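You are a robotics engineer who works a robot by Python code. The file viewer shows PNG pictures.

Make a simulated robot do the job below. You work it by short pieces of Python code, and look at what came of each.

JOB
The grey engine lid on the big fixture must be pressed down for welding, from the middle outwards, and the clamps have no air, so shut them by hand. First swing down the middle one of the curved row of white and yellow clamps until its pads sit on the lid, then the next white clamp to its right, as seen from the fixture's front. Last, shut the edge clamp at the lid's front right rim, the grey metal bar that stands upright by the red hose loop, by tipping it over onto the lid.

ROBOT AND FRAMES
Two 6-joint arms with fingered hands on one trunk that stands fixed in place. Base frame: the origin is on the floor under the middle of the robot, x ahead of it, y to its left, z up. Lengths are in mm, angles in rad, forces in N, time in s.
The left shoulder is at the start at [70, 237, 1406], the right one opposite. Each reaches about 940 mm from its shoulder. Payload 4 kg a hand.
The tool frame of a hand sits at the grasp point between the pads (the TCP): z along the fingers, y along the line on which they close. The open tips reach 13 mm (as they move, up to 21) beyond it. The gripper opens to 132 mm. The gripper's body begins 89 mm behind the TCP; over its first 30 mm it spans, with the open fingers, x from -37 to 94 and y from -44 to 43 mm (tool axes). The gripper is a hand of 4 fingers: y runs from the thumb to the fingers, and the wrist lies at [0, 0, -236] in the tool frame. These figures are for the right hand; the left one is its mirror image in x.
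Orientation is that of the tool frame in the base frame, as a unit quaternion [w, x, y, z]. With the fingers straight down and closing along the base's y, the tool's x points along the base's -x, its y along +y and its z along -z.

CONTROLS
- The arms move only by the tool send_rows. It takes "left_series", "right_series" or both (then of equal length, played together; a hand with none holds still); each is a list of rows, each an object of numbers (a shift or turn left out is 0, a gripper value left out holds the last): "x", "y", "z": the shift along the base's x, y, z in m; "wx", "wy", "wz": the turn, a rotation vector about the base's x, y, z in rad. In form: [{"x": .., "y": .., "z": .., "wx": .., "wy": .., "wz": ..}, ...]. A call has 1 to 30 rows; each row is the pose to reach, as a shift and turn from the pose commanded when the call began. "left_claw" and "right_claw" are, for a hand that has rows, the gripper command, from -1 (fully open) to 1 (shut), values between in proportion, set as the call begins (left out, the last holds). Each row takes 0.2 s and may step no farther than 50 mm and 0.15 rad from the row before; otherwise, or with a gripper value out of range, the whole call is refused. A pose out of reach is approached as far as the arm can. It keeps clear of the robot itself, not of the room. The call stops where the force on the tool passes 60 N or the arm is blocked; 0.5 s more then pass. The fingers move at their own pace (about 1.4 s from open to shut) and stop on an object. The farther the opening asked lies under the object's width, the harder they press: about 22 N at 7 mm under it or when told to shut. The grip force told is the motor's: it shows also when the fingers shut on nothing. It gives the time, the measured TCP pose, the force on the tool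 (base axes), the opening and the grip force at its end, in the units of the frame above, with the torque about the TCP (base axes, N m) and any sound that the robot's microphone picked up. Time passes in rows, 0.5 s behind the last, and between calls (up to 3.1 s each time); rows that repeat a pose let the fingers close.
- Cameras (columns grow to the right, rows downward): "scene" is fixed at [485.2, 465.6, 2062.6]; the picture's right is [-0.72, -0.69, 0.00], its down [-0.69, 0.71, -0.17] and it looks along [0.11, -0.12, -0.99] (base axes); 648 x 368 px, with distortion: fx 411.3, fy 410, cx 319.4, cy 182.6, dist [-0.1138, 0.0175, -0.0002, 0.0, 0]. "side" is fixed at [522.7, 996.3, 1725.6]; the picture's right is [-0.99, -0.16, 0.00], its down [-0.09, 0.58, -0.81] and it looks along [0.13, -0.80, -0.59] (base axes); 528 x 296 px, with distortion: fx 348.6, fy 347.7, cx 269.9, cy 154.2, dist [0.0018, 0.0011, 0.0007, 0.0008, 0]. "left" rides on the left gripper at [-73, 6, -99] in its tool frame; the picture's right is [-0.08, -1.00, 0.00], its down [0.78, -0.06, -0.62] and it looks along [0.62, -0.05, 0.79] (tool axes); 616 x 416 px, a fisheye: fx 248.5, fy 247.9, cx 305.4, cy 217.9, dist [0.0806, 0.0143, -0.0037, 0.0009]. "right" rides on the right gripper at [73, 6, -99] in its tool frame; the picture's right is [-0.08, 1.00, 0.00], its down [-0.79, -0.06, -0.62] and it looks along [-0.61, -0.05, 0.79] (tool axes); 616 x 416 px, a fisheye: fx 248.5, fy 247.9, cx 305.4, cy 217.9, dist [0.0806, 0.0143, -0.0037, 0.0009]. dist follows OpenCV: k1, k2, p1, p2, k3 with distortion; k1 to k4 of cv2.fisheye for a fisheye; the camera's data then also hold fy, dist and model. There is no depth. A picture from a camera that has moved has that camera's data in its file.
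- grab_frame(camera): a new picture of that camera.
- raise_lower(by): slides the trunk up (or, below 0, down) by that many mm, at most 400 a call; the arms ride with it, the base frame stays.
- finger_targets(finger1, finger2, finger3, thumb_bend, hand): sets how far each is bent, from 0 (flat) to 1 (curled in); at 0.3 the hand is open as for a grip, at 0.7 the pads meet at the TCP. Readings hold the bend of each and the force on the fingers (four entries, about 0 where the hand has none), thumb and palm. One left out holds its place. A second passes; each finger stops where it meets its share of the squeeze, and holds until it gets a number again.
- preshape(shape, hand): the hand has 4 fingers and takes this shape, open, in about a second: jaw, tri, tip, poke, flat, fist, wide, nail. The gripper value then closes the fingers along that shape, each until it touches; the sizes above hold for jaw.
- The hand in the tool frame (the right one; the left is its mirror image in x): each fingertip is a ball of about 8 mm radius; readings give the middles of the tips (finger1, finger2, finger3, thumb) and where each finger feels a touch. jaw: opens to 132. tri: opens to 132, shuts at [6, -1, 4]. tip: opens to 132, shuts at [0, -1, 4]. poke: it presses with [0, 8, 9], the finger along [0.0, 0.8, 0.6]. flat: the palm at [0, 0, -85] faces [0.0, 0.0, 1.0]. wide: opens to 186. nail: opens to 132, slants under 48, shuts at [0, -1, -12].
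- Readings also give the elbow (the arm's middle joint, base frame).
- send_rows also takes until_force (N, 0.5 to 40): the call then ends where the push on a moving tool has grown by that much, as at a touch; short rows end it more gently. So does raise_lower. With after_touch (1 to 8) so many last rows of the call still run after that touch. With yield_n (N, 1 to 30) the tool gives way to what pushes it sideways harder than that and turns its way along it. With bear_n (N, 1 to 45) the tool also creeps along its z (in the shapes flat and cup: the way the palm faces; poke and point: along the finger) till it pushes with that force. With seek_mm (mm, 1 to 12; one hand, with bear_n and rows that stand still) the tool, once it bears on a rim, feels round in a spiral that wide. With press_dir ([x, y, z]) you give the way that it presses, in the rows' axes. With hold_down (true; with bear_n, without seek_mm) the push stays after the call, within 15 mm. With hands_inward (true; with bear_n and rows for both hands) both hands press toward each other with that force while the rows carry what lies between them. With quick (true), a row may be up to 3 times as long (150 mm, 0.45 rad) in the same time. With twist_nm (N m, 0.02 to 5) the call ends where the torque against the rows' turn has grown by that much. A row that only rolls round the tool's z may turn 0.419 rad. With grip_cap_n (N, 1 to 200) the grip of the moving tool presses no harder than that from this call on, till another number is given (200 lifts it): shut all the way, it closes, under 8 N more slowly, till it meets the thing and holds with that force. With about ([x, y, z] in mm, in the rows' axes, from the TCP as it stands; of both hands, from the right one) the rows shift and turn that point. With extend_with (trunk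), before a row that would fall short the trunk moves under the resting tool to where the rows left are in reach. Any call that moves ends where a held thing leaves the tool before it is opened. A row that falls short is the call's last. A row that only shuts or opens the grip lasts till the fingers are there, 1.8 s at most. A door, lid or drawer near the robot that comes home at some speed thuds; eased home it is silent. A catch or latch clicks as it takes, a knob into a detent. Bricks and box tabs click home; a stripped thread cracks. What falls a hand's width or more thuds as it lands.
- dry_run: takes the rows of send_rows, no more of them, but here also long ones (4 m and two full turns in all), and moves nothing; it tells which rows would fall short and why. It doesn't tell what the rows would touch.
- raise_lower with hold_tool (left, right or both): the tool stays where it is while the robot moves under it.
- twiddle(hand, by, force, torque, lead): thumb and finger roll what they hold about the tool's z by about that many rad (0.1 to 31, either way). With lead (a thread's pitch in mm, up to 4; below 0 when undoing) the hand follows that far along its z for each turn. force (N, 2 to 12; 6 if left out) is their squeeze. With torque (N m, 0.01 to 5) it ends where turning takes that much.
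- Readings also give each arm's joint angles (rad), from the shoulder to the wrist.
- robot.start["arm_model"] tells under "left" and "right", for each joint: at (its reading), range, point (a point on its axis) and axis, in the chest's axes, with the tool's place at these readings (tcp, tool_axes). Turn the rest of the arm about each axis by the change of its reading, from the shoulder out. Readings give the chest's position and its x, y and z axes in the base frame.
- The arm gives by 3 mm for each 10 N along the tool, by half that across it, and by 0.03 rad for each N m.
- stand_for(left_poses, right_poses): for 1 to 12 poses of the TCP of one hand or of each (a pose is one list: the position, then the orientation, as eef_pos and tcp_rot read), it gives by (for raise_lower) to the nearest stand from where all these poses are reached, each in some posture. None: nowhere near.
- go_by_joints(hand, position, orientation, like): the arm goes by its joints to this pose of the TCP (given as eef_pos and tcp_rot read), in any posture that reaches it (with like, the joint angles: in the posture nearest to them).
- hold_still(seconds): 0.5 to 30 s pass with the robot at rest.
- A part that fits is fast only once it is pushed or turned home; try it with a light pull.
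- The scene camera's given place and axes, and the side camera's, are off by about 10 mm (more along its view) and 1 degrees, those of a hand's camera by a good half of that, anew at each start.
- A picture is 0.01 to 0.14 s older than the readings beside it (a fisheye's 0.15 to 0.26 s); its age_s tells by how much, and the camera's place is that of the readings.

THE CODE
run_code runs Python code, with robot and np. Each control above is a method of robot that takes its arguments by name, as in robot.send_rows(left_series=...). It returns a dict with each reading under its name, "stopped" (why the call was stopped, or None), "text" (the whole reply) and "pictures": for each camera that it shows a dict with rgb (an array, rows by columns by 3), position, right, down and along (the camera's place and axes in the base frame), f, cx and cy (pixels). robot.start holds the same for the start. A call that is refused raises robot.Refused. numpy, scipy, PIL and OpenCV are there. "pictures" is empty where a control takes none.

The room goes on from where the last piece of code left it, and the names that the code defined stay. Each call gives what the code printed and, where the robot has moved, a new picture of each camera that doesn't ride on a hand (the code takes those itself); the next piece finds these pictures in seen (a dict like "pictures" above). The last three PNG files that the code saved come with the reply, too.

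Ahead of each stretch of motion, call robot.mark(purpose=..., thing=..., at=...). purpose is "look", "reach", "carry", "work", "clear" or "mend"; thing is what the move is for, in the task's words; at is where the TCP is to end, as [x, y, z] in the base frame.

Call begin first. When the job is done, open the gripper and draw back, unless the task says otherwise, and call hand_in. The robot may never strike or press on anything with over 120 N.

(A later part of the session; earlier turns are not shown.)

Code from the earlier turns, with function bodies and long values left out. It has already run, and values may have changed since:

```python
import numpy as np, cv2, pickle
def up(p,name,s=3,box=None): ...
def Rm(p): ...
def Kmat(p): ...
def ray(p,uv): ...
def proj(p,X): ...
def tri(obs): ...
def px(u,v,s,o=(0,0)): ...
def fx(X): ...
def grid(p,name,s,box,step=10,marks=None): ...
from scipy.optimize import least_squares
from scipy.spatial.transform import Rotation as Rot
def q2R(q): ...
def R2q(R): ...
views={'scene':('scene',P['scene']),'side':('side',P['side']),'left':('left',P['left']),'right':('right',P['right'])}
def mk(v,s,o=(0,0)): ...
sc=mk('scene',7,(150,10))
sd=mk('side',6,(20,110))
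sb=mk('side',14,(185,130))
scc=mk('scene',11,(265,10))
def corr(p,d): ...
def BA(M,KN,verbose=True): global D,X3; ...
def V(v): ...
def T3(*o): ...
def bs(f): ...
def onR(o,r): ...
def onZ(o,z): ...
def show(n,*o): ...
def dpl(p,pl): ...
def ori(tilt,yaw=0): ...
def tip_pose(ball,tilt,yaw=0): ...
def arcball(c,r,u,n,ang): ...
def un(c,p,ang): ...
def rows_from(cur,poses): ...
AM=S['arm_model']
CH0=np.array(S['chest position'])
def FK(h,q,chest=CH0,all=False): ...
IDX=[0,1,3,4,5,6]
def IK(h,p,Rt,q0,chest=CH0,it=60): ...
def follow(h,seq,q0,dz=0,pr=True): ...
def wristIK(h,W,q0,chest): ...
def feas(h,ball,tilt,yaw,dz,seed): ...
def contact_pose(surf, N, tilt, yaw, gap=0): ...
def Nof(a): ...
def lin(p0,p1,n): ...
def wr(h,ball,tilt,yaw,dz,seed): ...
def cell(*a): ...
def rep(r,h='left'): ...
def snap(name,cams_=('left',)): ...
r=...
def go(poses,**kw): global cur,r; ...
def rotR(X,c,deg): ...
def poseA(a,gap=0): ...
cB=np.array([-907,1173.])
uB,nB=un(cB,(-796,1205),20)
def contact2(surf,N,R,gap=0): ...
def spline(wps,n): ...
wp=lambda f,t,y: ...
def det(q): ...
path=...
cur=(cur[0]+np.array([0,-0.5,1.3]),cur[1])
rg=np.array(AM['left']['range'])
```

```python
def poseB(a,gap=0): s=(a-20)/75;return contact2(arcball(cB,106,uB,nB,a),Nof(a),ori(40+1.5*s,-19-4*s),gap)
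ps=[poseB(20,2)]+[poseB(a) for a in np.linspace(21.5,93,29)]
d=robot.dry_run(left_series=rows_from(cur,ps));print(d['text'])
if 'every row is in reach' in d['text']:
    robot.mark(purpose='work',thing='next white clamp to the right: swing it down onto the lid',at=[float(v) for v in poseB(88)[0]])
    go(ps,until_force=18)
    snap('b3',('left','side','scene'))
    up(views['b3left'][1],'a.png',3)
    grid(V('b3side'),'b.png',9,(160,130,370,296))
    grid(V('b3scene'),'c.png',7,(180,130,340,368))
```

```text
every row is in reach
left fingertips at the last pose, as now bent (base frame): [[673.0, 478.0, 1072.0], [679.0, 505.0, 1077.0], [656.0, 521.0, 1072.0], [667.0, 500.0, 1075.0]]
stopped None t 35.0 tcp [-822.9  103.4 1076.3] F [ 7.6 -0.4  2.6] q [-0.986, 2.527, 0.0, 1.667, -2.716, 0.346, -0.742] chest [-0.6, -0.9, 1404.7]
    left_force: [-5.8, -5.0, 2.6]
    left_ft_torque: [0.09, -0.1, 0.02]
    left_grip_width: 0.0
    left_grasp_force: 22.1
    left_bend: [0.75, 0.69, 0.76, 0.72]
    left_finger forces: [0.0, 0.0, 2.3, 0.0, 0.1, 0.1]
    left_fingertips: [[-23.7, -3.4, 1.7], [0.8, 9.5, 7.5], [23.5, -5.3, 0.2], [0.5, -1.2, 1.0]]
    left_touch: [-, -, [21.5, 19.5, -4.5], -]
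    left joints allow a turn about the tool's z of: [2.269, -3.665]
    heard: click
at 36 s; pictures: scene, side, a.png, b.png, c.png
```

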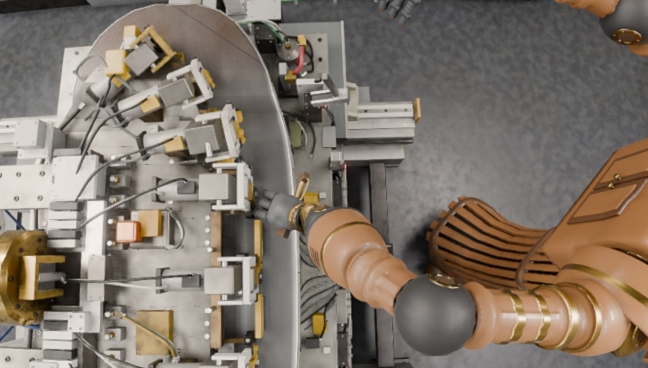

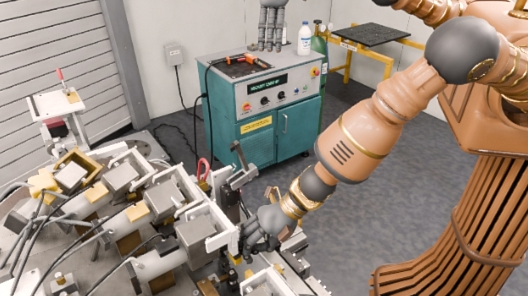

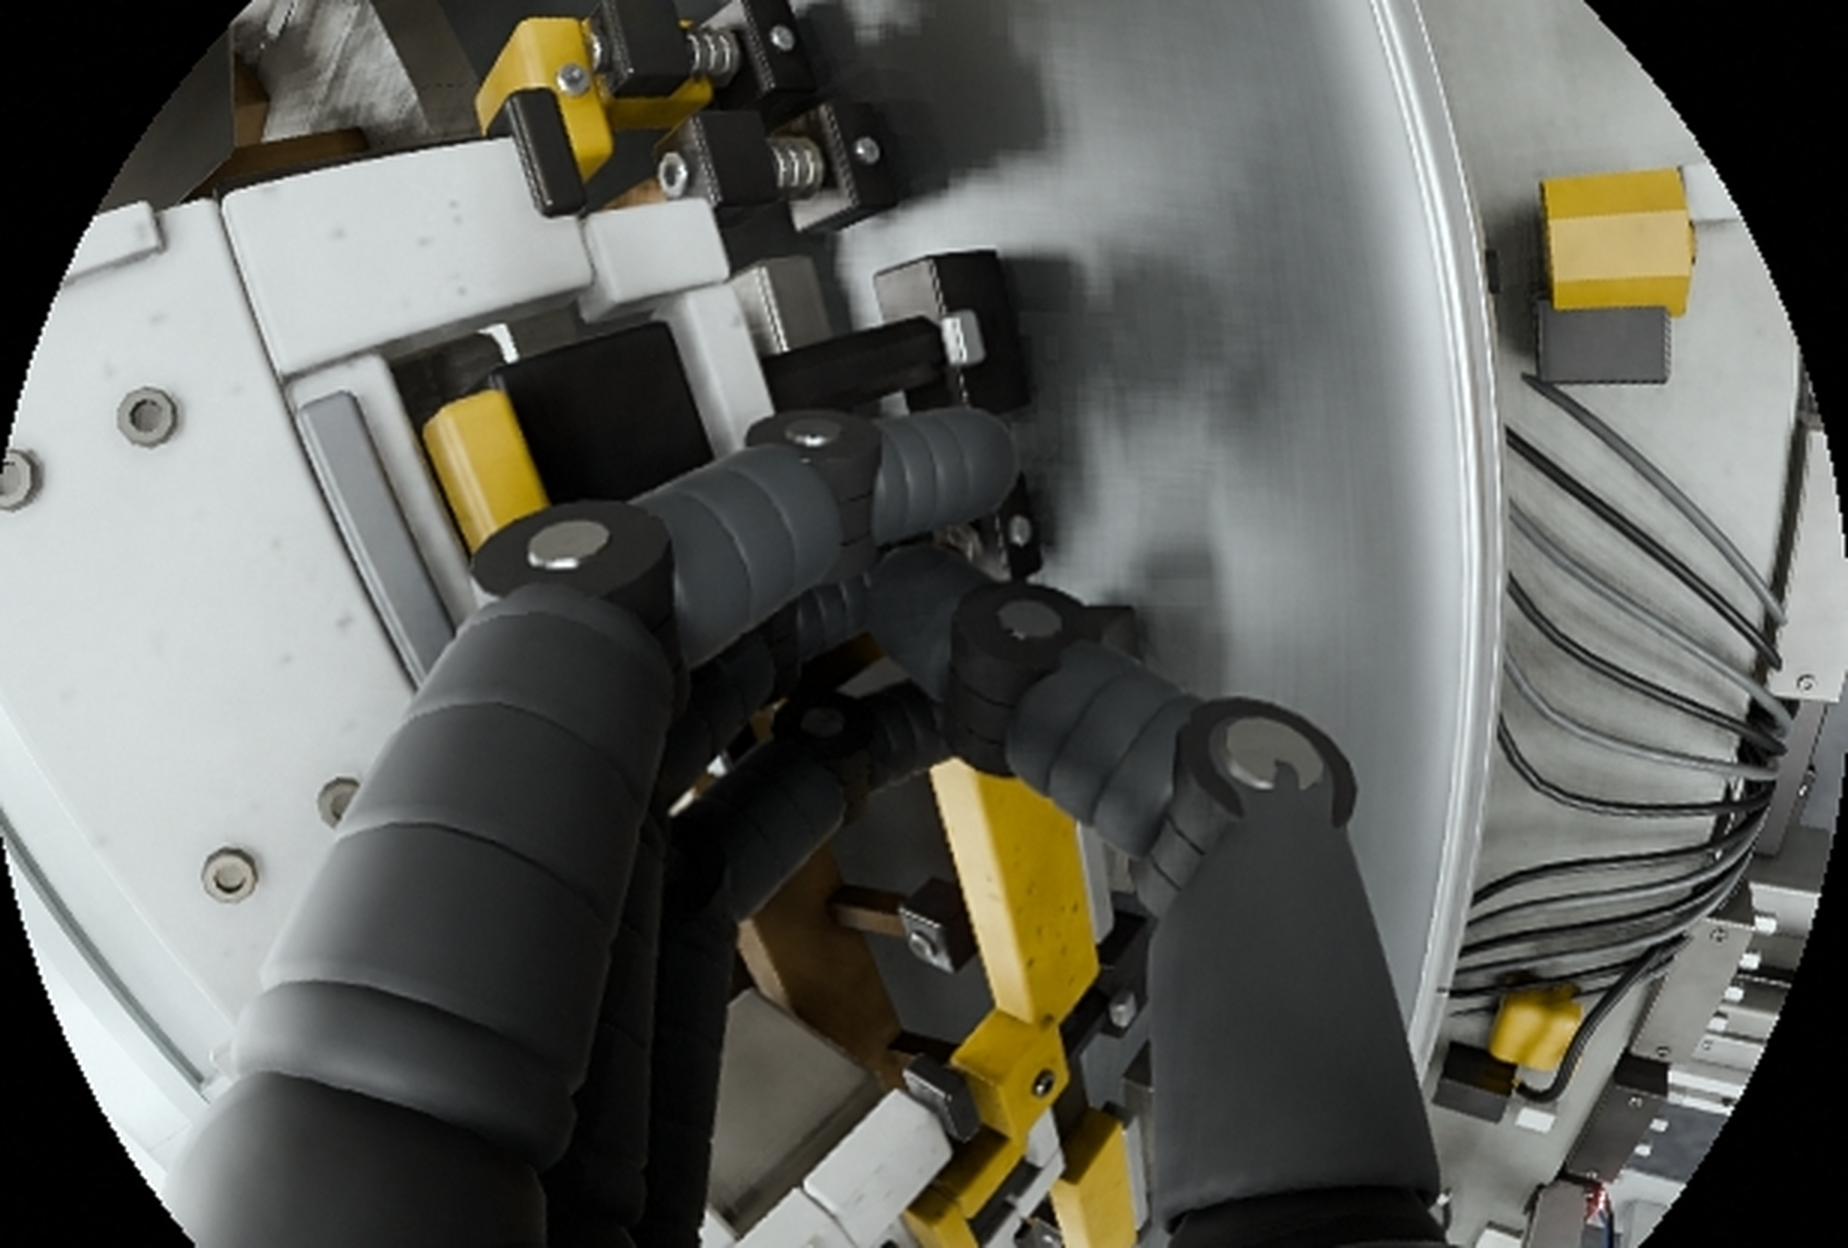

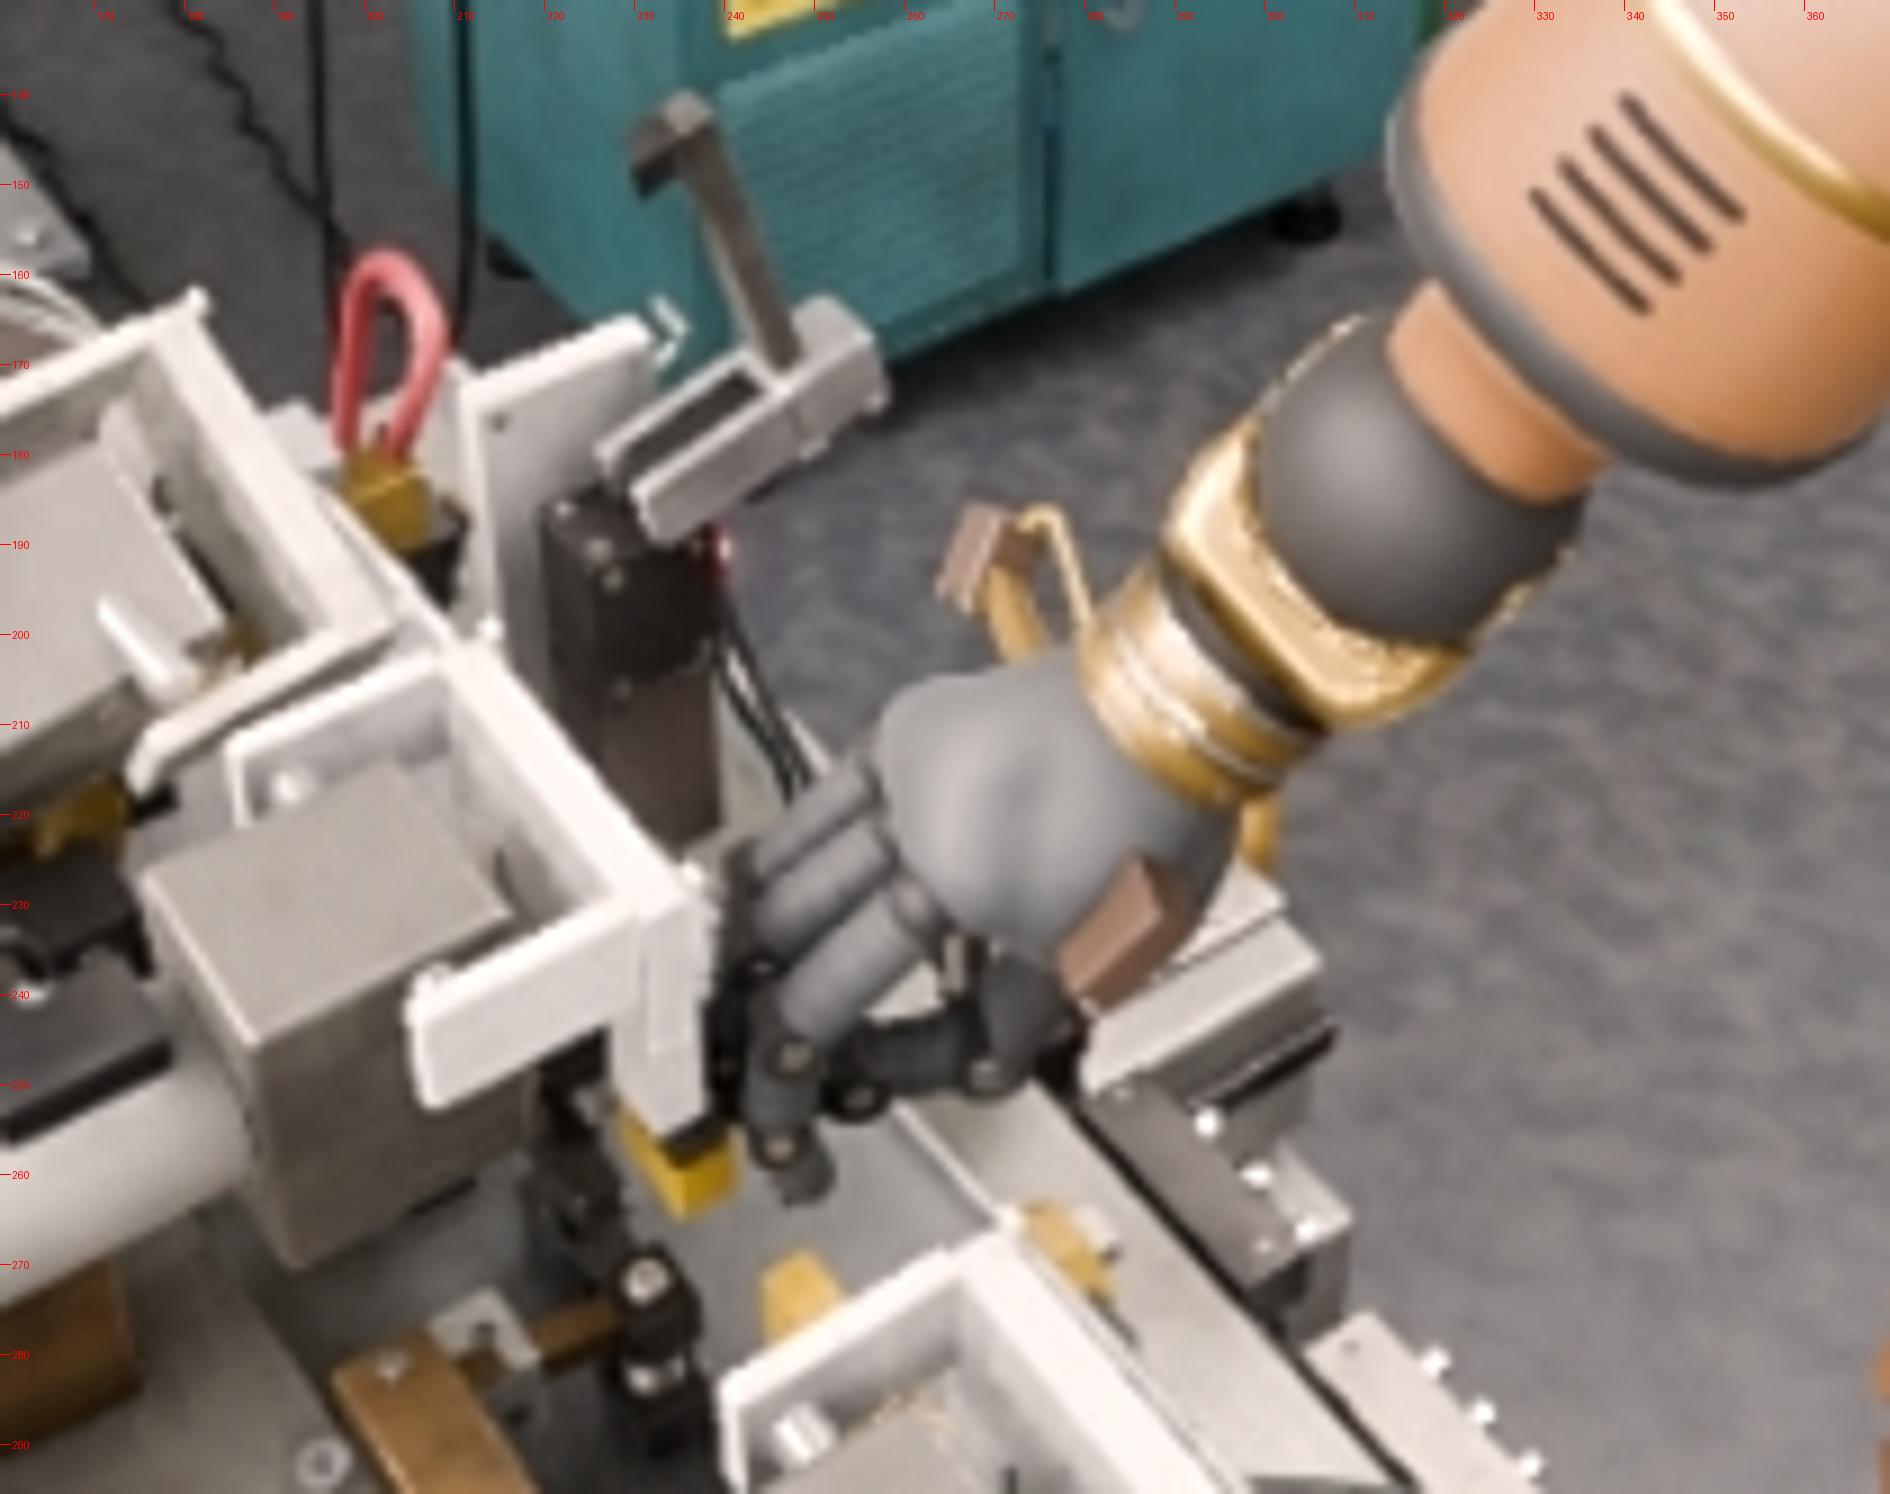

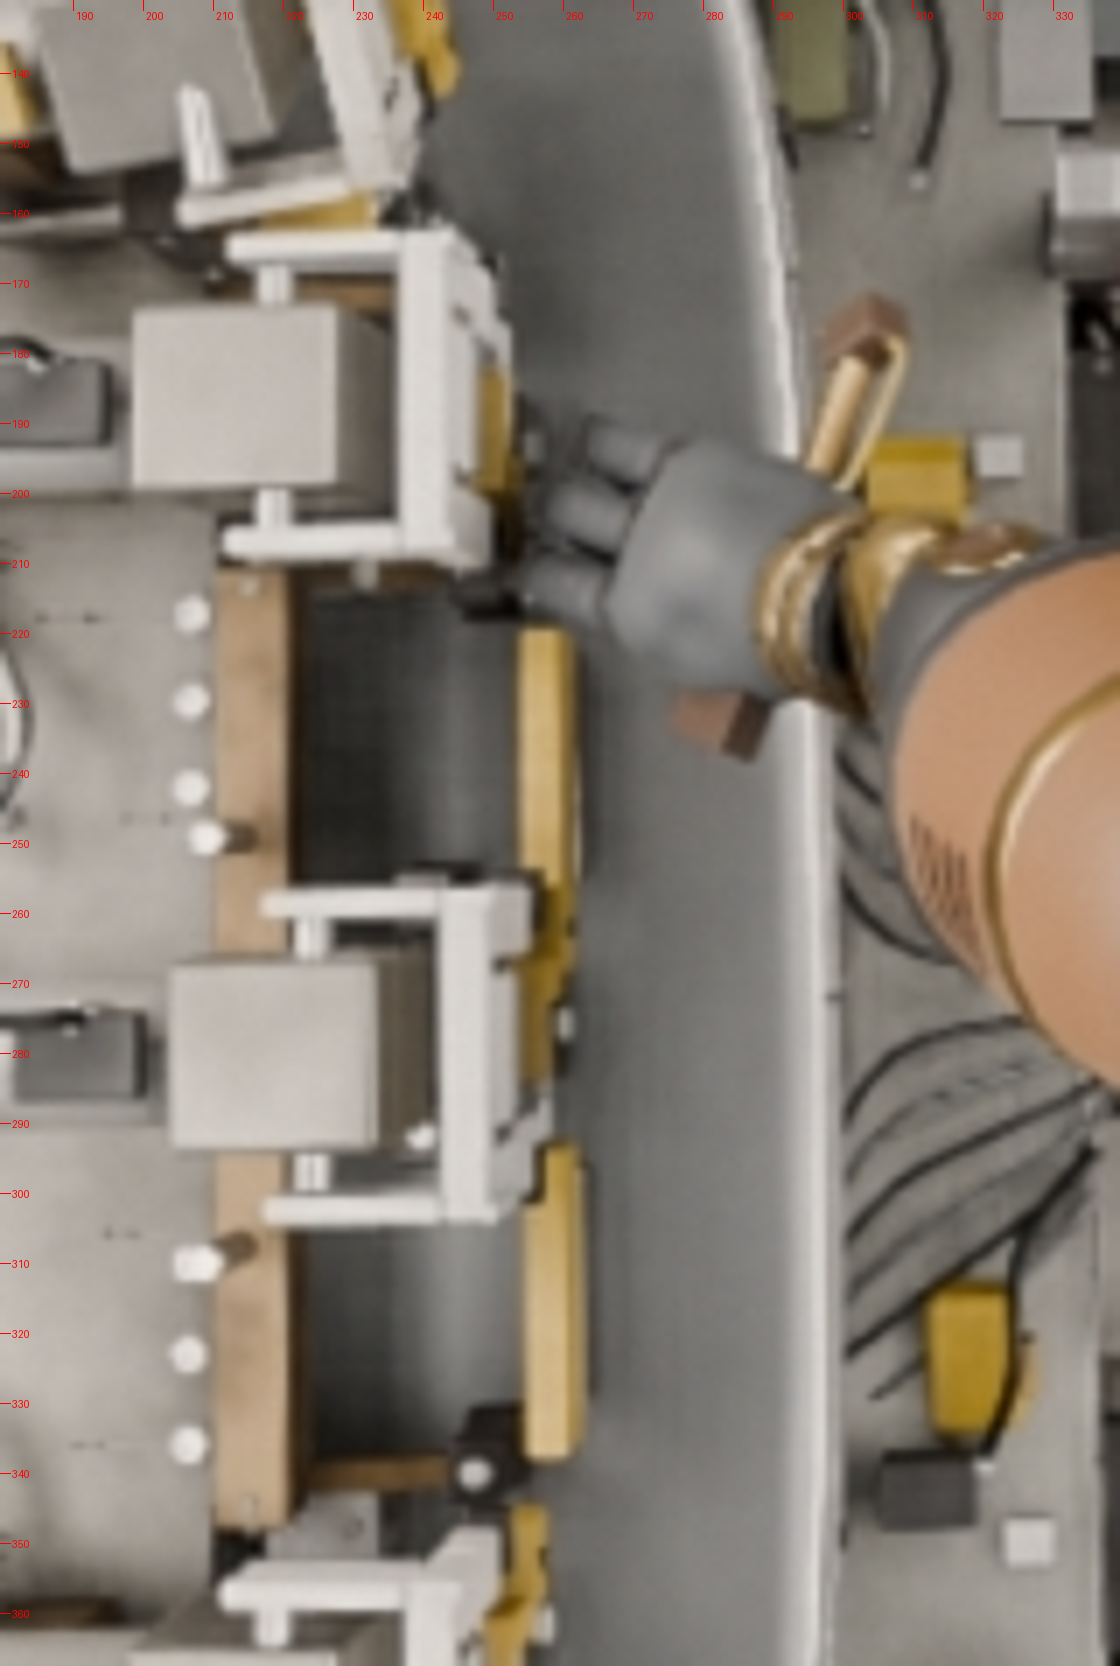

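```python
l3=mk('b3left',3)
obs=[('Bh1',l3(12,480)),('Bh2',l3(147,417)),('Bh3',l3(230,876)),('Bh4',l3(340,800)),('Btip',l3(962,338))]
f=lambda x:np.concatenate([proj(V(o[0]),rotR(X3[k],x[:2],x[2]))[0]-o[1] for k,o in obs])
s=least_squares(f,[-907,1173,68]);print(s.x,np.round(f(s.x),1))
qn=np.array(r['left_joint angles'])
ret=wp((-765,85,1130),45,-27)
qa,e=IK('left',*ret,qn);print(np.round(qa[IDX],2),e,det(qa))
def roll(R,deg): return R@Rot.from_rotvec([0,0,np.radians(deg)]).as_matrix()
def sim(qa,qb,n=11):
    A=FK('left',qa)[0];B=FK('left',qb)[0];L=0;prev=A;mx=0
    for s in np.linspace(0,1,n):
        T,R,pts,axs=FK('left',qa+(qb-qa)*s,CH0,True);t=np.clip((T-A)@(B-A)/((B-A)@(B-A)),0,1);dv=np.linalg.norm(A+t*(B-A)-T);L+=np.linalg.norm(T-prev);prev=T
        print('   ',np.round(fx(T)).astype(int),'z',np.round(fx(R[:,2]),2),'y',np.round(fx(R[:,1]),2),'wrist',np.round(fx(pts[5])).astype(int),'el',np.round(fx(pts[3])).astype(int),round(dv))
    print('  length',round(L))
for nm,tgt,seed in [('unfl',(bs((-620,370,1160)),ori(60,-72)),[0.3,0.1,0,1.9,-2.6,1.2,-2.9]),('unfl roll',(bs((-620,370,1160)),roll(ori(60,-72),-60)),[0.3,0.1,0,1.9,-2.6,1.2,-2.0]),('flip',(bs((-620,380,1160)),ori(65,-42)),[0.3,-0.3,0,1.8,-0.5,-1,0.1])]:
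    qb,e=IK('left',*tgt,seed);print(nm,np.round(qb[IDX],2),e);sim(qa,qb)
```

```text
[-906.52938959 1176.48399528   69.08159719] [0.2 5.3 2.  5.9 2.9 0.8 3.  3.9 0.3 2. ]
[-0.72  2.31  1.98 -2.74  0.55 -0.99] 0.016124638924772415 -20.12077804102771
unfl [ 0.39  0.08  1.86 -2.63  1.28 -3.  ] 152.50879902562556
    [-765   85 1130] z [-0.63  0.32 -0.71] y [-0.63  0.32  0.71] wrist [-616    9 1297] el [-531 -185 1566] 0
    [-797   47 1152] z [-0.7   0.31 -0.64] y [-0.59  0.25  0.77] wrist [-631  -26 1304] el [-523 -258 1533] 55
    [-816   13 1158] z [-0.75  0.29 -0.6 ] y [-0.57  0.18  0.8 ] wrist [-640  -55 1300] el [-509 -315 1482] 93
    [-823  -10 1149] z [-0.76  0.27 -0.59] y [-0.58  0.13  0.81] wrist [-642  -72 1287] el [-491 -352 1417] 113
    [-820  -14 1128] z [-0.76  0.26 -0.59] y [-0.6   0.09  0.8 ] wrist [-641  -76 1269] el [-472 -365 1345] 113
    [-809    4 1103] z [-0.73  0.29 -0.62] y [-0.63  0.06  0.78] wrist [-636  -65 1249] el [-454 -354 1271] 96
    [-790   46 1081] z [-0.68  0.35 -0.64] y [-0.67  0.06  0.74] wrist [-629  -38 1233] el [-436 -320 1203] 67
    [-763  110 1070] z [-0.61  0.45 -0.65] y [-0.69  0.09  0.71] wrist [-619    4 1224] el [-419 -264 1146] 63
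    [-727  191 1077] z [-0.52  0.57 -0.64] y [-0.7   0.14  0.7 ] wrist [-604   56 1227] el [-401 -193 1106] 65
    [-680  281 1106] z [-0.41  0.7  -0.59] y [-0.67  0.21  0.71] wrist [-584  115 1245] el [-380 -111 1086] 46
    [-620  370 1160] z [-0.27  0.82 -0.5 ] y [-0.6   0.26  0.76] wrist [-557  175 1278] el [-355  -27 1088] 0
  length 609
unfl roll [ 0.39  0.08  1.86 -2.63  1.28 -2.46] 0.0007236494480455333
    [-765   85 1130] z [-0.63  0.32 -0.71] y [-0.63  0.32  0.71] wrist [-616    9 1297] el [-531 -185 1566] 0
    [-797   47 1152] z [-0.7   0.31 -0.64] y [-0.61  0.2   0.76] wrist [-631  -26 1304] el [-523 -258 1533] 55
    [-816   13 1158] z [-0.75  0.29 -0.6 ] y [-0.61  0.08  0.79] wrist [-640  -55 1300] el [-509 -315 1482] 93
    [-823  -10 1148] z [-0.76  0.27 -0.59] y [-0.61 -0.03  0.79] wrist [-642  -72 1287] el [-491 -352 1417] 113
    [-820  -14 1128] z [-0.76  0.26 -0.59] y [-0.64 -0.12  0.76] wrist [-641  -76 1269] el [-472 -365 1345] 113
    [-809    4 1103] z [-0.73  0.29 -0.62] y [-0.68 -0.19  0.71] wrist [-636  -65 1249] el [-454 -354 1271] 96
    [-790   46 1081] z [-0.68  0.35 -0.64] y [-0.73 -0.23  0.64] wrist [-629  -38 1233] el [-436 -320 1203] 67
    [-763  110 1070] z [-0.61  0.45 -0.65] y [-0.79 -0.24  0.57] wrist [-619    4 1224] el [-419 -264 1146] 63
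    [-727  191 1077] z [-0.52  0.57 -0.64] y [-0.84 -0.21  0.5 ] wrist [-604   56 1227] el [-401 -193 1106] 65
    [-680  281 1106] z [-0.41  0.7  -0.59] y [-0.88 -0.14  0.45] wrist [-584  115 1245] el [-380 -111 1086] 46
    [-620  370 1160] z [-0.27  0.82 -0.5 ] y [-0.9  -0.03  0.43] wrist [-557  175 1278] el [-355  -27 1088] 0
  length 609
flip [ 0.29 -0.32  1.9  -0.28 -1.05 -0.08] 0.19680672545311875
    [-765   85 1130] z [-0.63  0.32 -0.71] y [-0.63  0.32  0.71] wrist [-616    9 1297] el [-531 -185 1566] 0
    [-743   69 1113] z [-0.49  0.43 -0.76] y [-0.87 -0.16  0.47] wrist [-629  -34 1293] el [-523 -267 1521] 32
    [-720   87 1118] z [-0.38  0.65 -0.67] y [-0.86 -0.5  -0.  ] wrist [-632  -66 1276] el [-505 -329 1456] 41
    [-711  116 1150] z [-0.36  0.84 -0.42] y [-0.65 -0.54 -0.53] wrist [-627  -82 1249] el [-479 -364 1376] 38
    [-719  133 1197] z [-0.44  0.89 -0.09] y [-0.32 -0.25 -0.91] wrist [-616  -79 1218] el [-449 -369 1291] 64
    [-741  129 1235] z [-0.59  0.78  0.19] y [ 0.    0.24 -0.97] wrist [-601  -56 1190] el [-416 -345 1208] 100
    [-764  116 1243] z [-0.77  0.55  0.31] y [ 0.23  0.7  -0.67] wrist [-582  -15 1169] el [-383 -292 1137] 110
    [-775  121 1216] z [-0.92  0.33  0.22] y [ 0.31  0.94 -0.14] wrist [-559   42 1163] el [-348 -218 1086] 87
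    [-761  166 1171] z [-0.97  0.25 -0.01] y [0.22 0.88 0.42] wrist [-532  107 1175] el [-312 -130 1059] 47
    [-710  258 1141] z [-0.89  0.35 -0.28] y [-0.01  0.6   0.8 ] wrist [-499  174 1207] el [-273  -38 1061] 28
    [-620  380 1160] z [-0.67  0.61 -0.42] y [-0.31  0.28  0.91] wrist [-461  236 1260] el [-230   49 1089] 0
  length 584
at 36 s; pictures: none, as the robot has not moved
```

```python
sB=mk('b1side',9,(160,130))
show('post top',scc(783,1608),sB(1020,797))
show('C plate top right',sc(545,665),sd(970,322))
show('D plate top right',sc(315,340),sd(693,222))
show('D plate top left',sc(428,605),sd(815,362))
print('C yellow',onZ(sc(665,915),1090),onZ(sc(650,750),1090),'D yellow',onZ(sc(455,530),1120),onZ(sc(400,420),1120))
print('hose',show('hose',scc(402,470),sb(245,405)))
BOX=[((-1000,-215,980),(-826,75,1195)),((-1000,75,980),(-835,185,1210)),((-1000,185,980),(-845,300,1225)),((-1000,300,980),(-885,450,1250)),
((-1000,-330,980),(-835,-215,1210)),((-700,388,1030),(-640,410,1156)),((-715,380,950),(-605,415,1047)),((-750,420,900),(-670,445,1052)),((-1000,-400,0),(-590,700,1015))]
HS=[([0,10,7],8),([23,-5,0],8),([-23,-5,2],8),([23,40,-35],12),([-23,40,-35],12),([0,44,-35],12),([0,-45,-38],12),([-73,6,-99],22),([0,0,-110],50),([0,0,-170],42),([0,0,-236],48)]
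def clear(T,R,pts=None,boxes=BOX):
    sp=[(fx(T+R@np.array(c,float)),rad) for c,rad in HS]
    if pts is not None: sp+=[(fx(pts[5]+(pts[3]-pts[5])*s),62) for s in (.3,.5,.75,1)]
    return min(np.linalg.norm(np.maximum(np.maximum(np.array(lo)-c,c-np.array(hi)),0))-rad for c,rad in sp for lo,hi in boxes)
def ev(P1,P2):
    qa,e1=IK('left',*P1,qn);qb,e2=IK('left',*P2,[0.39,0.08,0,1.86,-2.63,1.28,-2.0])
    if e1>1 or e2>1 or det(qa)>-7: return None
    Ts=[];cl=1e9
    for s in np.linspace(0,1,13):
        T,R,pts,axs=FK('left',qa+(qb-qa)*s,CH0,True);Ts.append(T);cl=min(cl,clear(T,R,pts))
    Ts=np.array(Ts);L=np.linalg.norm(np.diff(Ts,axis=0),axis=1).sum()
    u=(Ts[-1]-Ts[0]);t=np.clip((Ts-Ts[0])@u/(u@u),0,1);dev=np.linalg.norm(Ts[0]+t[:,None]*u-Ts,axis=1).max()
    return round(L+np.linalg.norm(P1[0]-cur[0])+np.linalg.norm(P2[0]-bs((-635,405,1140)))),round(cl),round(dev),round(min(Ts[0,2],Ts[-1,2])-Ts[:,2].min()),qa,qb
out=[]
P2=(bs((-605,375,1195)),roll(ori(62,-73),-80))
for F1 in (-760,-720,-680):
  for R1 in (40,90,140):
    for z1 in (1130,1190,1250):
      for t1,y1 in ((30,-25),(45,-25),(30,-45),(45,-45),(20,-35)):
        e=ev(wp((F1,R1,z1),t1,y1),P2)
        if e: out.append((e[:4],(F1,R1,z1,t1,y1),np.round(e[4][IDX],2)))
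for o in sorted([o for o in out if o[0][1]>=45],key=lambda o:o[0][0])[:20]: print(o)
```

```text
post top [-641.  252.  943.] [[0.2, 0.2], [-0.3, -0.1]]
C plate top right [-876.  300. 1230.] [[1.9, 1.4], [-2.1, -0.7]]
D plate top right [-947.  402. 1247.] [[2.1, 1.4], [-2.2, -0.8]]
D plate top left [-924.  333. 1208.] [[-0.2, -0.2], [0.2, 0.1]]
C yellow [-869.  262. 1090.] [-875.  322. 1090.] D yellow [-941.  395. 1120.] [-962.  438. 1120.]
hose [-733.  518. 1043.] [[-0.4, -0.3], [0.4, 0.1]]
hose [ 886.79454137  136.92443289 1043.43358747]
at 36 s; pictures: none, as the robot has not moved
```

```python
print(len(out));print(IK('left',*P2,[0.39,0.08,0,1.86,-2.63,1.28,-2.0]))
for o in sorted(out,key=lambda o:-o[0][1])[:12]: print(o)
```

```text
80
(array([ 0.41993161,  0.05474425,  0.        ,  1.91632927, -2.63841085,
        1.3288869 , -2.09573706]), np.float64(0.007428060664030505))
((650, 37, 60, 30), (-720, 40, 1130, 30, -25), array([-0.53,  2.13,  2.04, -2.05,  0.62, -1.73]))
((606, 37, 58, 31), (-720, 40, 1130, 30, -45), array([-0.4 ,  1.88,  1.99, -1.83,  0.63, -2.46]))
((663, 37, 68, 48), (-720, 40, 1130, 20, -35), array([-0.56,  2.2 ,  1.91, -1.48,  0.56, -2.37]))
((657, 37, 73, 61), (-720, 40, 1190, 30, -25), array([-0.33,  2.08,  2.06, -1.85,  0.76, -1.95]))
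((688, 37, 86, 81), (-720, 40, 1190, 20, -35), array([-0.39,  2.18,  1.92, -1.37,  0.71, -2.48]))
((711, 37, 86, 44), (-720, 40, 1250, 30, -25), array([-0.18,  2.1 ,  2.05, -1.67,  0.84, -2.09]))
((688, 37, 76, 38), (-720, 40, 1250, 30, -45), array([-0.04,  1.83,  2.  , -1.59,  0.96, -2.65]))
((753, 37, 107, 68), (-720, 40, 1250, 20, -35), array([-0.26,  2.21,  1.9 , -1.23,  0.82, -2.58]))
((659, 37, 74, 68), (-720, 90, 1190, 30, -45), array([-0.44,  2.24,  1.97, -1.54,  0.46, -2.42]))
((724, 37, 90, 88), (-720, 90, 1190, 20, -35), array([-0.53,  2.45,  1.86, -1.12,  0.52, -2.52]))
((747, 37, 100, 54), (-720, 90, 1250, 30, -25), array([-0.36,  2.43,  2.  , -1.5 ,  0.58, -2.  ]))
((734, 37, 89, 40), (-720, 90, 1250, 45, -25), array([-0.32,  2.28,  2.18, -2.23,  0.68, -1.43]))
at 36 s; pictures: none, as the robot has not moved
```

```python
out=[]
P2=(bs((-595,380,1185)),roll(ori(62,-73),-80))
for F1 in (-750,-730,-710,-690):
  for R1 in (40,70,100):
    for z1 in (1110,1140,1170):
      for t1,y1 in ((30,-35),(38,-35),(30,-45),(38,-45),(38,-25)):
        e=ev(wp((F1,R1,z1),t1,y1),P2)
        if e: out.append((e[:4],(F1,R1,z1,t1,y1),np.round(e[4][IDX],2)))
good=sorted([o for o in out if o[0][1]>=44 and o[0][3]<45],key=lambda o:o[0][0])
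for o in good[:14]: print(o)
g=good[0][1];e=ev(wp(g[:3],*g[3:]),P2);sim(e[4],e[5])
```

```text
Traceback (most recent call last):
  File "code35", line 12, in <module>
    g=good[0][1];e=ev(wp(g[:3],*g[3:]),P2);sim(e[4],e[5])
      ~~~~^^^
IndexError: list index out of range
at 36 s; pictures: none, as the robot has not moved
```

```python
print(len(out))
for o in sorted(out,key=lambda o:-o[0][1])[:10]: print(o)
e=ev(wp((-720,50,1140),33,-38),P2);print(e);sim(e[4],e[5])
for s in np.linspace(0,1,11):
    T,R,pts,axs=FK('left',e[4]+(e[5]-e[4])*s,CH0,True);print([round(clear(T,R,pts,[b])) for b in BOX])
```

```text
147
((642, 35, 61, 35), (-730, 40, 1110, 30, -35), array([-0.56,  2.06,  1.98, -2.  ,  0.52, -2.01]))
((621, 35, 57, 26), (-730, 40, 1110, 38, -35), array([-0.51,  1.87,  2.05, -2.35,  0.6 , -1.86]))
((622, 35, 62, 37), (-730, 40, 1110, 30, -45), array([-0.52,  1.97,  1.94, -1.83,  0.5 , -2.41]))
((668, 35, 59, 29), (-730, 40, 1110, 38, -25), array([-0.61,  2.07,  2.07, -2.47,  0.64, -1.42]))
((632, 35, 67, 49), (-730, 40, 1140, 30, -35), array([-0.45,  2.01,  1.99, -1.9 ,  0.61, -2.14]))
((618, 35, 67, 49), (-730, 40, 1140, 30, -45), array([-0.4 ,  1.91,  1.96, -1.76,  0.62, -2.51]))
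((644, 35, 64, 42), (-730, 40, 1140, 38, -25), array([-0.48,  2.  ,  2.1 , -2.33,  0.71, -1.6 ]))
((640, 35, 73, 63), (-730, 40, 1170, 30, -35), array([-0.35,  1.97,  2.01, -1.81,  0.7 , -2.23]))
((629, 35, 71, 62), (-730, 40, 1170, 30, -45), array([-0.29,  1.86,  1.97, -1.71,  0.73, -2.57]))
((640, 35, 69, 55), (-730, 40, 1170, 38, -25), array([-0.36,  1.94,  2.11, -2.21,  0.78, -1.75]))
(618, 35, 63, 40, array([-0.43216893,  1.95656909,  0.        ,  2.04273944, -2.0222648 ,
        0.61227298, -2.10057025]), array([ 0.39453009,  0.01606315,  0.        ,  1.92203   , -2.66995932,
        1.31728198, -2.11652315]))
    [-720   50 1140] z [-0.43  0.34 -0.84] y [-0.66  0.52  0.54] wrist [-619  -29 1338] el [-507 -301 1515] 0
    [-732   44 1138] z [-0.46  0.38 -0.8 ] y [-0.7   0.4   0.59] wrist [-624  -47 1328] el [-498 -338 1459] 13
    [-738   45 1131] z [-0.48  0.43 -0.77] y [-0.74  0.27  0.61] wrist [-626  -57 1312] el [-486 -358 1397] 21
    [-740   56 1121] z [-0.49  0.47 -0.73] y [-0.77  0.16  0.61] wrist [-625  -56 1295] el [-472 -362 1331] 28
    [-737   77 1111] z [-0.49  0.52 -0.7 ] y [-0.8   0.04  0.59] wrist [-621  -46 1277] el [-458 -348 1267] 40
    [-729  109 1103] z [-0.48  0.57 -0.67] y [-0.83 -0.06  0.55] wrist [-615  -25 1261] el [-443 -317 1207] 52
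    [-716  151 1100] z [-0.46  0.62 -0.64] y [-0.86 -0.14  0.49] wrist [-606    5 1251] el [-427 -272 1157] 60
    [-696  202 1105] z [-0.43  0.67 -0.6 ] y [-0.89 -0.2   0.42] wrist [-595   43 1247] el [-409 -215 1117] 62
    [-670  259 1120] z [-0.39  0.73 -0.56] y [-0.92 -0.23  0.33] wrist [-579   87 1253] el [-389 -149 1092] 54
    [-637  320 1146] z [-0.33  0.79 -0.52] y [-0.94 -0.23  0.24] wrist [-559  133 1269] el [-366  -80 1082] 34
    [-595  380 1185] z [-0.26  0.84 -0.47] y [-0.97 -0.21  0.15] wrist [-534  180 1296] el [-339  -10 1087] 0
  length 416
[68, 84, 154, 267, 231, 296, 318, 355, 113]
[58, 80, 153, 269, 216, 305, 322, 360, 110]
[52, 75, 151, 268, 210, 306, 319, 356, 100]
[51, 71, 144, 262, 214, 299, 306, 344, 88]
[54, 69, 134, 249, 220, 283, 283, 321, 76]
[62, 72, 119, 229, 230, 252, 251, 289, 66]
[81, 84, 112, 207, 252, 209, 211, 248, 61]
[120, 103, 114, 193, 285, 159, 166, 202, 64]
[174, 129, 136, 191, 327, 103, 128, 158, 78]
[225, 178, 166, 207, 377, 46, 99, 128, 103]
[278, 238, 208, 245, 432, 35, 111, 138, 141]
at 36 s; pictures: none, as the robot has not moved
```

```python
P1=wp((-712,58,1122),34,-36)
P2=(bs((-600,355,1170)),roll(ori(62,-72),-80))
e=ev(P1,P2);print(e);sim(e[4],e[5]);qE=e[5]
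ret=spline([cur,wp((-785,92,1092),39,-26),P1],6)
o=follow('left',ret,qn);print([round(det(q),1) for q,_ in o])
print(robot.dry_run(left_series=rows_from(cur,ret))['text'])
cE=np.array([-695,1005.])
def rotE(p,deg):
    a=np.radians(deg);d=np.array(p)-cE
    return cE+np.array([d[0]*np.cos(a)-d[1]*np.sin(a),d[0]*np.sin(a)+d[1]*np.cos(a)])
for dg in (0,20,40,60,76):
    print(dg,np.round(rotE((-648,1125),dg)))
ps=[(bs((f,405,z)),roll(ori(62,-70),-80)) for f,z in ((-625,1140),(-680,1155),(-730,1145),(-770,1120),(-800,1085))]
_=follow('left',ps,qE)
```

```text
(602, 35, 52, 29, array([-0.53581063,  2.05343461,  0.        ,  2.06699759, -2.21409874,
        0.54883801, -1.80789793]), array([ 0.33305293,  0.08788276,  0.        ,  1.96066709, -2.62333296,
        1.27808413, -2.08902196]))
    [-712   58 1122] z [-0.45  0.33 -0.83] y [-0.67  0.49  0.56] wrist [-605  -20 1318] el [-516 -272 1533] 0
    [-728   46 1126] z [-0.49  0.37 -0.79] y [-0.71  0.36  0.61] wrist [-612  -40 1312] el [-506 -318 1483] 20
    [-737   42 1123] z [-0.52  0.4  -0.75] y [-0.74  0.23  0.63] wrist [-615  -54 1301] el [-492 -350 1425] 30
    [-740   46 1116] z [-0.53  0.44 -0.72] y [-0.77  0.11  0.63] wrist [-614  -58 1287] el [-477 -364 1360] 32
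    [-738   60 1106] z [-0.54  0.48 -0.7 ] y [-0.79 -0.01  0.61] wrist [-611  -53 1270] el [-461 -360 1295] 31
    [-731   87 1097] z [-0.53  0.52 -0.67] y [-0.82 -0.11  0.56] wrist [-606  -37 1256] el [-444 -338 1232] 39
    [-718  125 1092] z [-0.5   0.58 -0.64] y [-0.85 -0.19  0.5 ] wrist [-599  -11 1244] el [-426 -300 1175] 48
    [-699  174 1095] z [-0.47  0.64 -0.61] y [-0.88 -0.24  0.42] wrist [-588   24 1240] el [-408 -247 1130] 52
    [-674  231 1107] z [-0.42  0.7  -0.58] y [-0.91 -0.27  0.33] wrist [-575   65 1243] el [-389 -184 1097] 48
    [-641  293 1132] z [-0.35  0.77 -0.53] y [-0.93 -0.26  0.24] wrist [-557  110 1257] el [-367 -114 1080] 31
    [-600  355 1170] z [-0.27  0.84 -0.47] y [-0.96 -0.23  0.15] wrist [-535  156 1281] el [-342  -42 1079] 0
  length 401
[-815.  101. 1081.] [-0.95  2.5   1.71 -2.71  0.35 -0.78] 0.0 elbow [-545.  -99. 1547.]
[-793.   95. 1089.] [-0.89  2.46  1.79 -2.66  0.38 -0.89] 0.0 elbow [-542. -121. 1557.]
[-768.   86. 1099.] [-0.8   2.38  1.88 -2.57  0.4  -1.09] 0.1 elbow [-537. -155. 1563.]
[-744.   74. 1109.] [-0.7   2.27  1.97 -2.44  0.43 -1.37] 0.0 elbow [-530. -199. 1561.]
[-724.   64. 1117.] [-0.6   2.15  2.03 -2.3   0.49 -1.64] 0.0 elbow [-522. -243. 1548.]
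[-712.   58. 1122.] [-0.54  2.05  2.07 -2.21  0.55 -1.81] 0.1 elbow [-516. -272. 1533.]
[np.float64(-33.9), np.float64(-30.0), np.float64(-25.0), np.float64(-19.8), np.float64(-15.1), np.float64(-12.1)]
every row is in reach
left fingertips at the last pose, as now bent (base frame): [[551.0, 429.0, 1119.0], [564.0, 454.0, 1121.0], [544.0, 475.0, 1119.0], [552.0, 453.0, 1122.0]]
0 [-648. 1125.]
20 [-692. 1134.]
40 [-736. 1127.]
60 [-775. 1106.]
76 [-800. 1080.]
[-625.  405. 1140.] [ 0.41 -0.01  1.75 -2.71  1.16 -2.16] 0.0 elbow [-3.360e+02 -1.000e+00  1.089e+03]
[-680.  405. 1155.] [ 0.52  0.09  1.6  -2.61  1.13 -2.17] 0.1 elbow [-387.   -3. 1112.]
[-730.  405. 1145.] [ 0.61  0.16  1.42 -2.51  1.05 -2.24] 0.1 elbow [-419.   -4. 1133.]
[-770.  405. 1120.] [ 0.68  0.19  1.21 -2.41  0.96 -2.36] 0.1 elbow [-4.390e+02 -1.000e+00  1.151e+03]
[-800.  405. 1085.] [ 0.74  0.21  0.99 -2.31  0.86 -2.52] 0.1 elbow [-454.    5. 1168.]
at 36 s; pictures: scene, side
```

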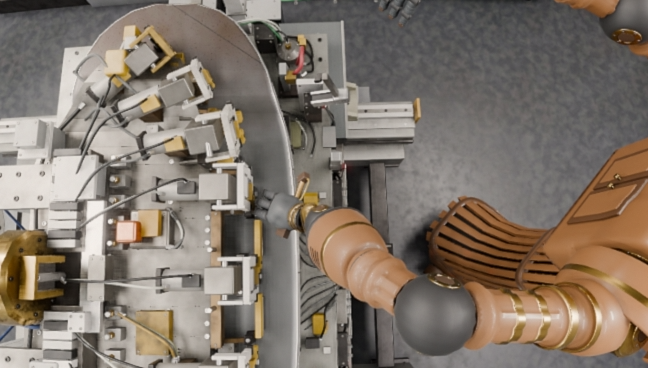

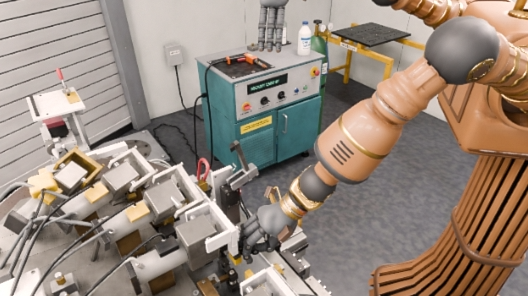

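```python
robot.mark(purpose='clear',thing='second white clamp',at=[float(v) for v in P1[0]])
go(ret)
qa=np.array(r['left_joint angles'])
cl=min(clear(*FK('left',qa+(qE-qa)*s,CH0,True)[:3]) for s in np.linspace(0,1,15));print('clear',cl)
if cl>30 and r['stopped'] is None and 'out of reach' not in r['text']:
    robot.mark(purpose='reach',thing='edge clamp: the upright grey bar by the red hose loop',at=[float(v) for v in bs((-625,405,1140))])
    r=robot.go_by_joints(hand='left',position=[float(v) for v in P2[0]],orientation=[float(v) for v in R2q(P2[1])],like=[float(v) for v in qE])
    rep(r);cur=P2
    snap('e1',('left','side','scene'))
    up(views['e1left'][1],'a.png',3)
    grid(V('e1side'),'b.png',9,(160,100,370,266))
    grid(V('e1scene'),'c.png',7,(180,20,400,260))
```

```text
stopped None t 37.9 tcp [-712.7   57.4 1121.3] F [-0.5 -0.2 -0.1] q [-0.529, 2.044, 0.0, 2.07, -2.21, 0.555, -1.819] chest [2.4, 0.7, 1406.1]
    left_force: [0.2, 0.5, -0.1]
    left_ft_torque: [0.01, 0.01, 0.0]
    left_grip_width: 0.0
    left_grasp_force: 21.8
    left_bend: [0.75, 0.68, 0.75, 0.72]
    left_finger forces: [0.1, 0.1, 0.0, 0.0, 0.1, 0.0]
    left_fingertips: [[-22.8, -3.4, 2.1], [0.2, 10.0, 7.8], [23.3, -3.5, 2.5], [0.2, 0.1, -0.2]]
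    left joints allow a turn about the tool's z of: [1.047, -4.712]
clear 34.715368968551836
Traceback (most recent call last):
  File "code38", line 8, in <module>
    r=robot.go_by_joints(hand='left',position=[float(v) for v in P2[0]],orientation=[float(v) for v in R2q(P2[1])],like=[float(v) for v in qE])
Refused: it found no way there; nothing moved
at 38 s; pictures: scene, side
```

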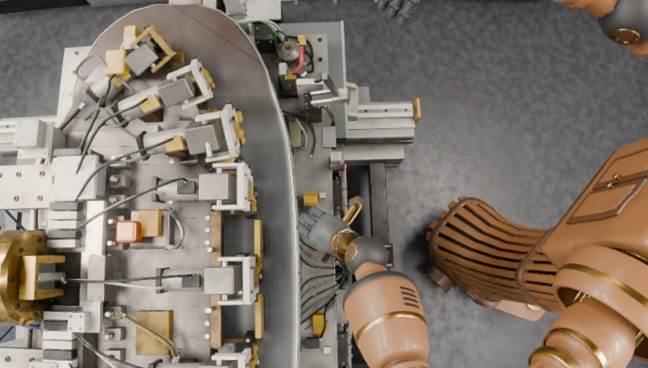

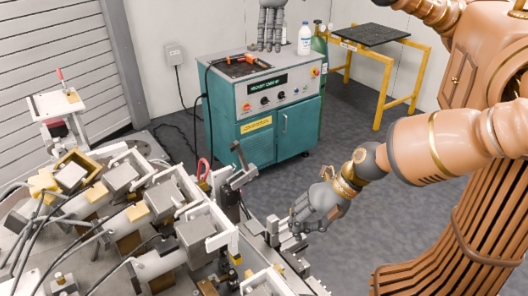

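```python
def sf(P):
    return robot.stand_for(left_poses=[[float(v) for v in list(P[0])+R2q(P[1])]])['text'].split('\n')[0]
print('P2',sf(P2))
for s in np.linspace(0,1,11):
    T,R=FK('left',qa+(qE-qa)*s);print(round(s,1),np.round(fx(T)),np.round((qa+(qE-qa)*s)[IDX],2),sf((T,R)))
for P_ in ps: print(np.round(fx(P_[0])),sf(P_))
print(robot.dry_run(left_series=rows_from(cur,[P2]))['text'])
```

```text
P2 by: 0.0
0.0 [-711.   58. 1123.] [-0.53  2.04  2.07 -2.21  0.56 -1.82] by: 0.0
0.1 [-727.   47. 1126.] [-0.44  1.85  2.06 -2.25  0.63 -1.85] by: 0.0
0.2 [-736.   42. 1123.] [-0.36  1.65  2.05 -2.29  0.7  -1.87] by: 0.0
0.3 [-739.   47. 1116.] [-0.27  1.46  2.04 -2.33  0.77 -1.9 ] by: 0.0
0.4 [-737.   62. 1106.] [-0.18  1.26  2.03 -2.38  0.84 -1.93] by: 0.0
0.5 [-730.   89. 1098.] [-0.1   1.07  2.02 -2.42  0.92 -1.95] by: 0.0
0.6 [-717.  127. 1093.] [-0.01  0.87  2.   -2.46  0.99 -1.98] by: 0.0
0.7 [-698.  175. 1096.] [ 0.07  0.67  1.99 -2.5   1.06 -2.01] by: 0.0
0.8 [-673.  232. 1108.] [ 0.16  0.48  1.98 -2.54  1.13 -2.04] by: 0.0
0.9 [-641.  293. 1132.] [ 0.25  0.28  1.97 -2.58  1.21 -2.06] by: 0.0
1.0 [-600.  355. 1170.] [ 0.33  0.09  1.96 -2.62  1.28 -2.09] by: 0.0
[-625.  405. 1140.] by: 0.0
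[-680.  405. 1155.] by: 0.0
[-730.  405. 1145.] by: -100.0
[-770.  405. 1120.] by: -100.0
[-800.  405. 1085.] by: -200.0
left hand would fall short: row 1 (row 1: joint 4 at its end (1 is at the shoulder); short by 216.0 mm and 0.768 rad; another posture of the arm reaches the last pose; with extend_with the robot looks for a place from which the rows are in reach)
left fingertips at the last pose, as now bent (base frame): [[684.0, 148.0, 1189.0], [690.0, 166.0, 1168.0], [669.0, 166.0, 1149.0], [678.0, 164.0, 1171.0]]
at 43 s; pictures: scene, side
```

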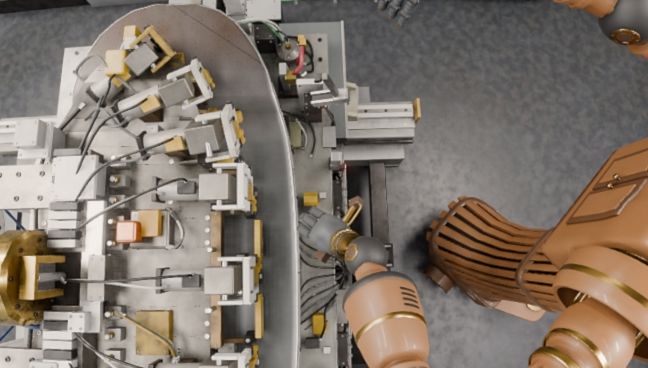

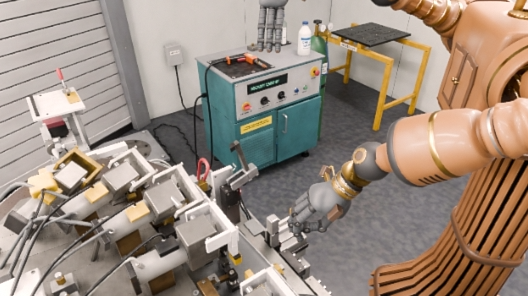

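```python
for f,z in ((-730,1145),(-800,1085)):
    for t,y,ro in ((62,-70,-80),(62,-70,-45),(62,-60,-80),(50,-70,-80),(72,-65,-80),(55,-40,0),(62,-50,-40)):
        P_=(bs((f,405,z)),roll(ori(t,y),ro));q,e=IK('left',*P_,qE)
        print(f,t,y,ro,sf(P_),np.round(q[IDX],2),round(e))
```

```text
-730 62 -70 -80 by: -100.0 [ 0.61  0.16  1.42 -2.51  1.05 -2.24] 0
-730 62 -70 -45 by: -100.0 [ 0.61  0.16  1.42 -2.51  1.05 -2.86] 0
-730 62 -60 -80 by: 0.0 [ 0.57  0.09  1.49 -2.76  1.02 -2.04] 0
-730 50 -70 -80 by: -100.0 [ 0.72  0.13  1.35 -2.65  1.28 -2.19] 0
-730 72 -65 -80 by: 0.0 [ 0.51  0.14  1.47 -2.5   0.81 -2.24] 0
-730 55 -40 0 by: 0.0 [ 0.62 -0.08  1.54 -2.86  1.22 -3.  ] 163
-730 62 -50 -40 by: 0.0 [ 0.55  0.    1.54 -2.86  1.01 -2.55] 60
-800 62 -70 -80 by: -200.0 [ 0.74  0.21  0.99 -2.31  0.86 -2.52] 0
-800 62 -70 -45 by: -200.0 [ 0.74  0.21  0.99 -2.31  0.86 -3.  ] 39
-800 62 -60 -80 by: -200.0 [ 0.68  0.16  1.11 -2.57  0.79 -2.24] 0
-800 50 -70 -80 by: -100.0 [ 0.85  0.18  0.92 -2.52  1.05 -2.4 ] 0
-800 72 -65 -80 by: -200.0 [ 0.64  0.2   1.05 -2.19  0.64 -2.58] 0
-800 55 -40 0 by: -200.0 [ 0.71  0.03  1.18 -2.86  0.94 -3.  ] 124
-800 62 -50 -40 by: -200.0 [ 0.65  0.1   1.17 -2.86  0.76 -2.65] 6
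at 47 s; pictures: scene, side
```

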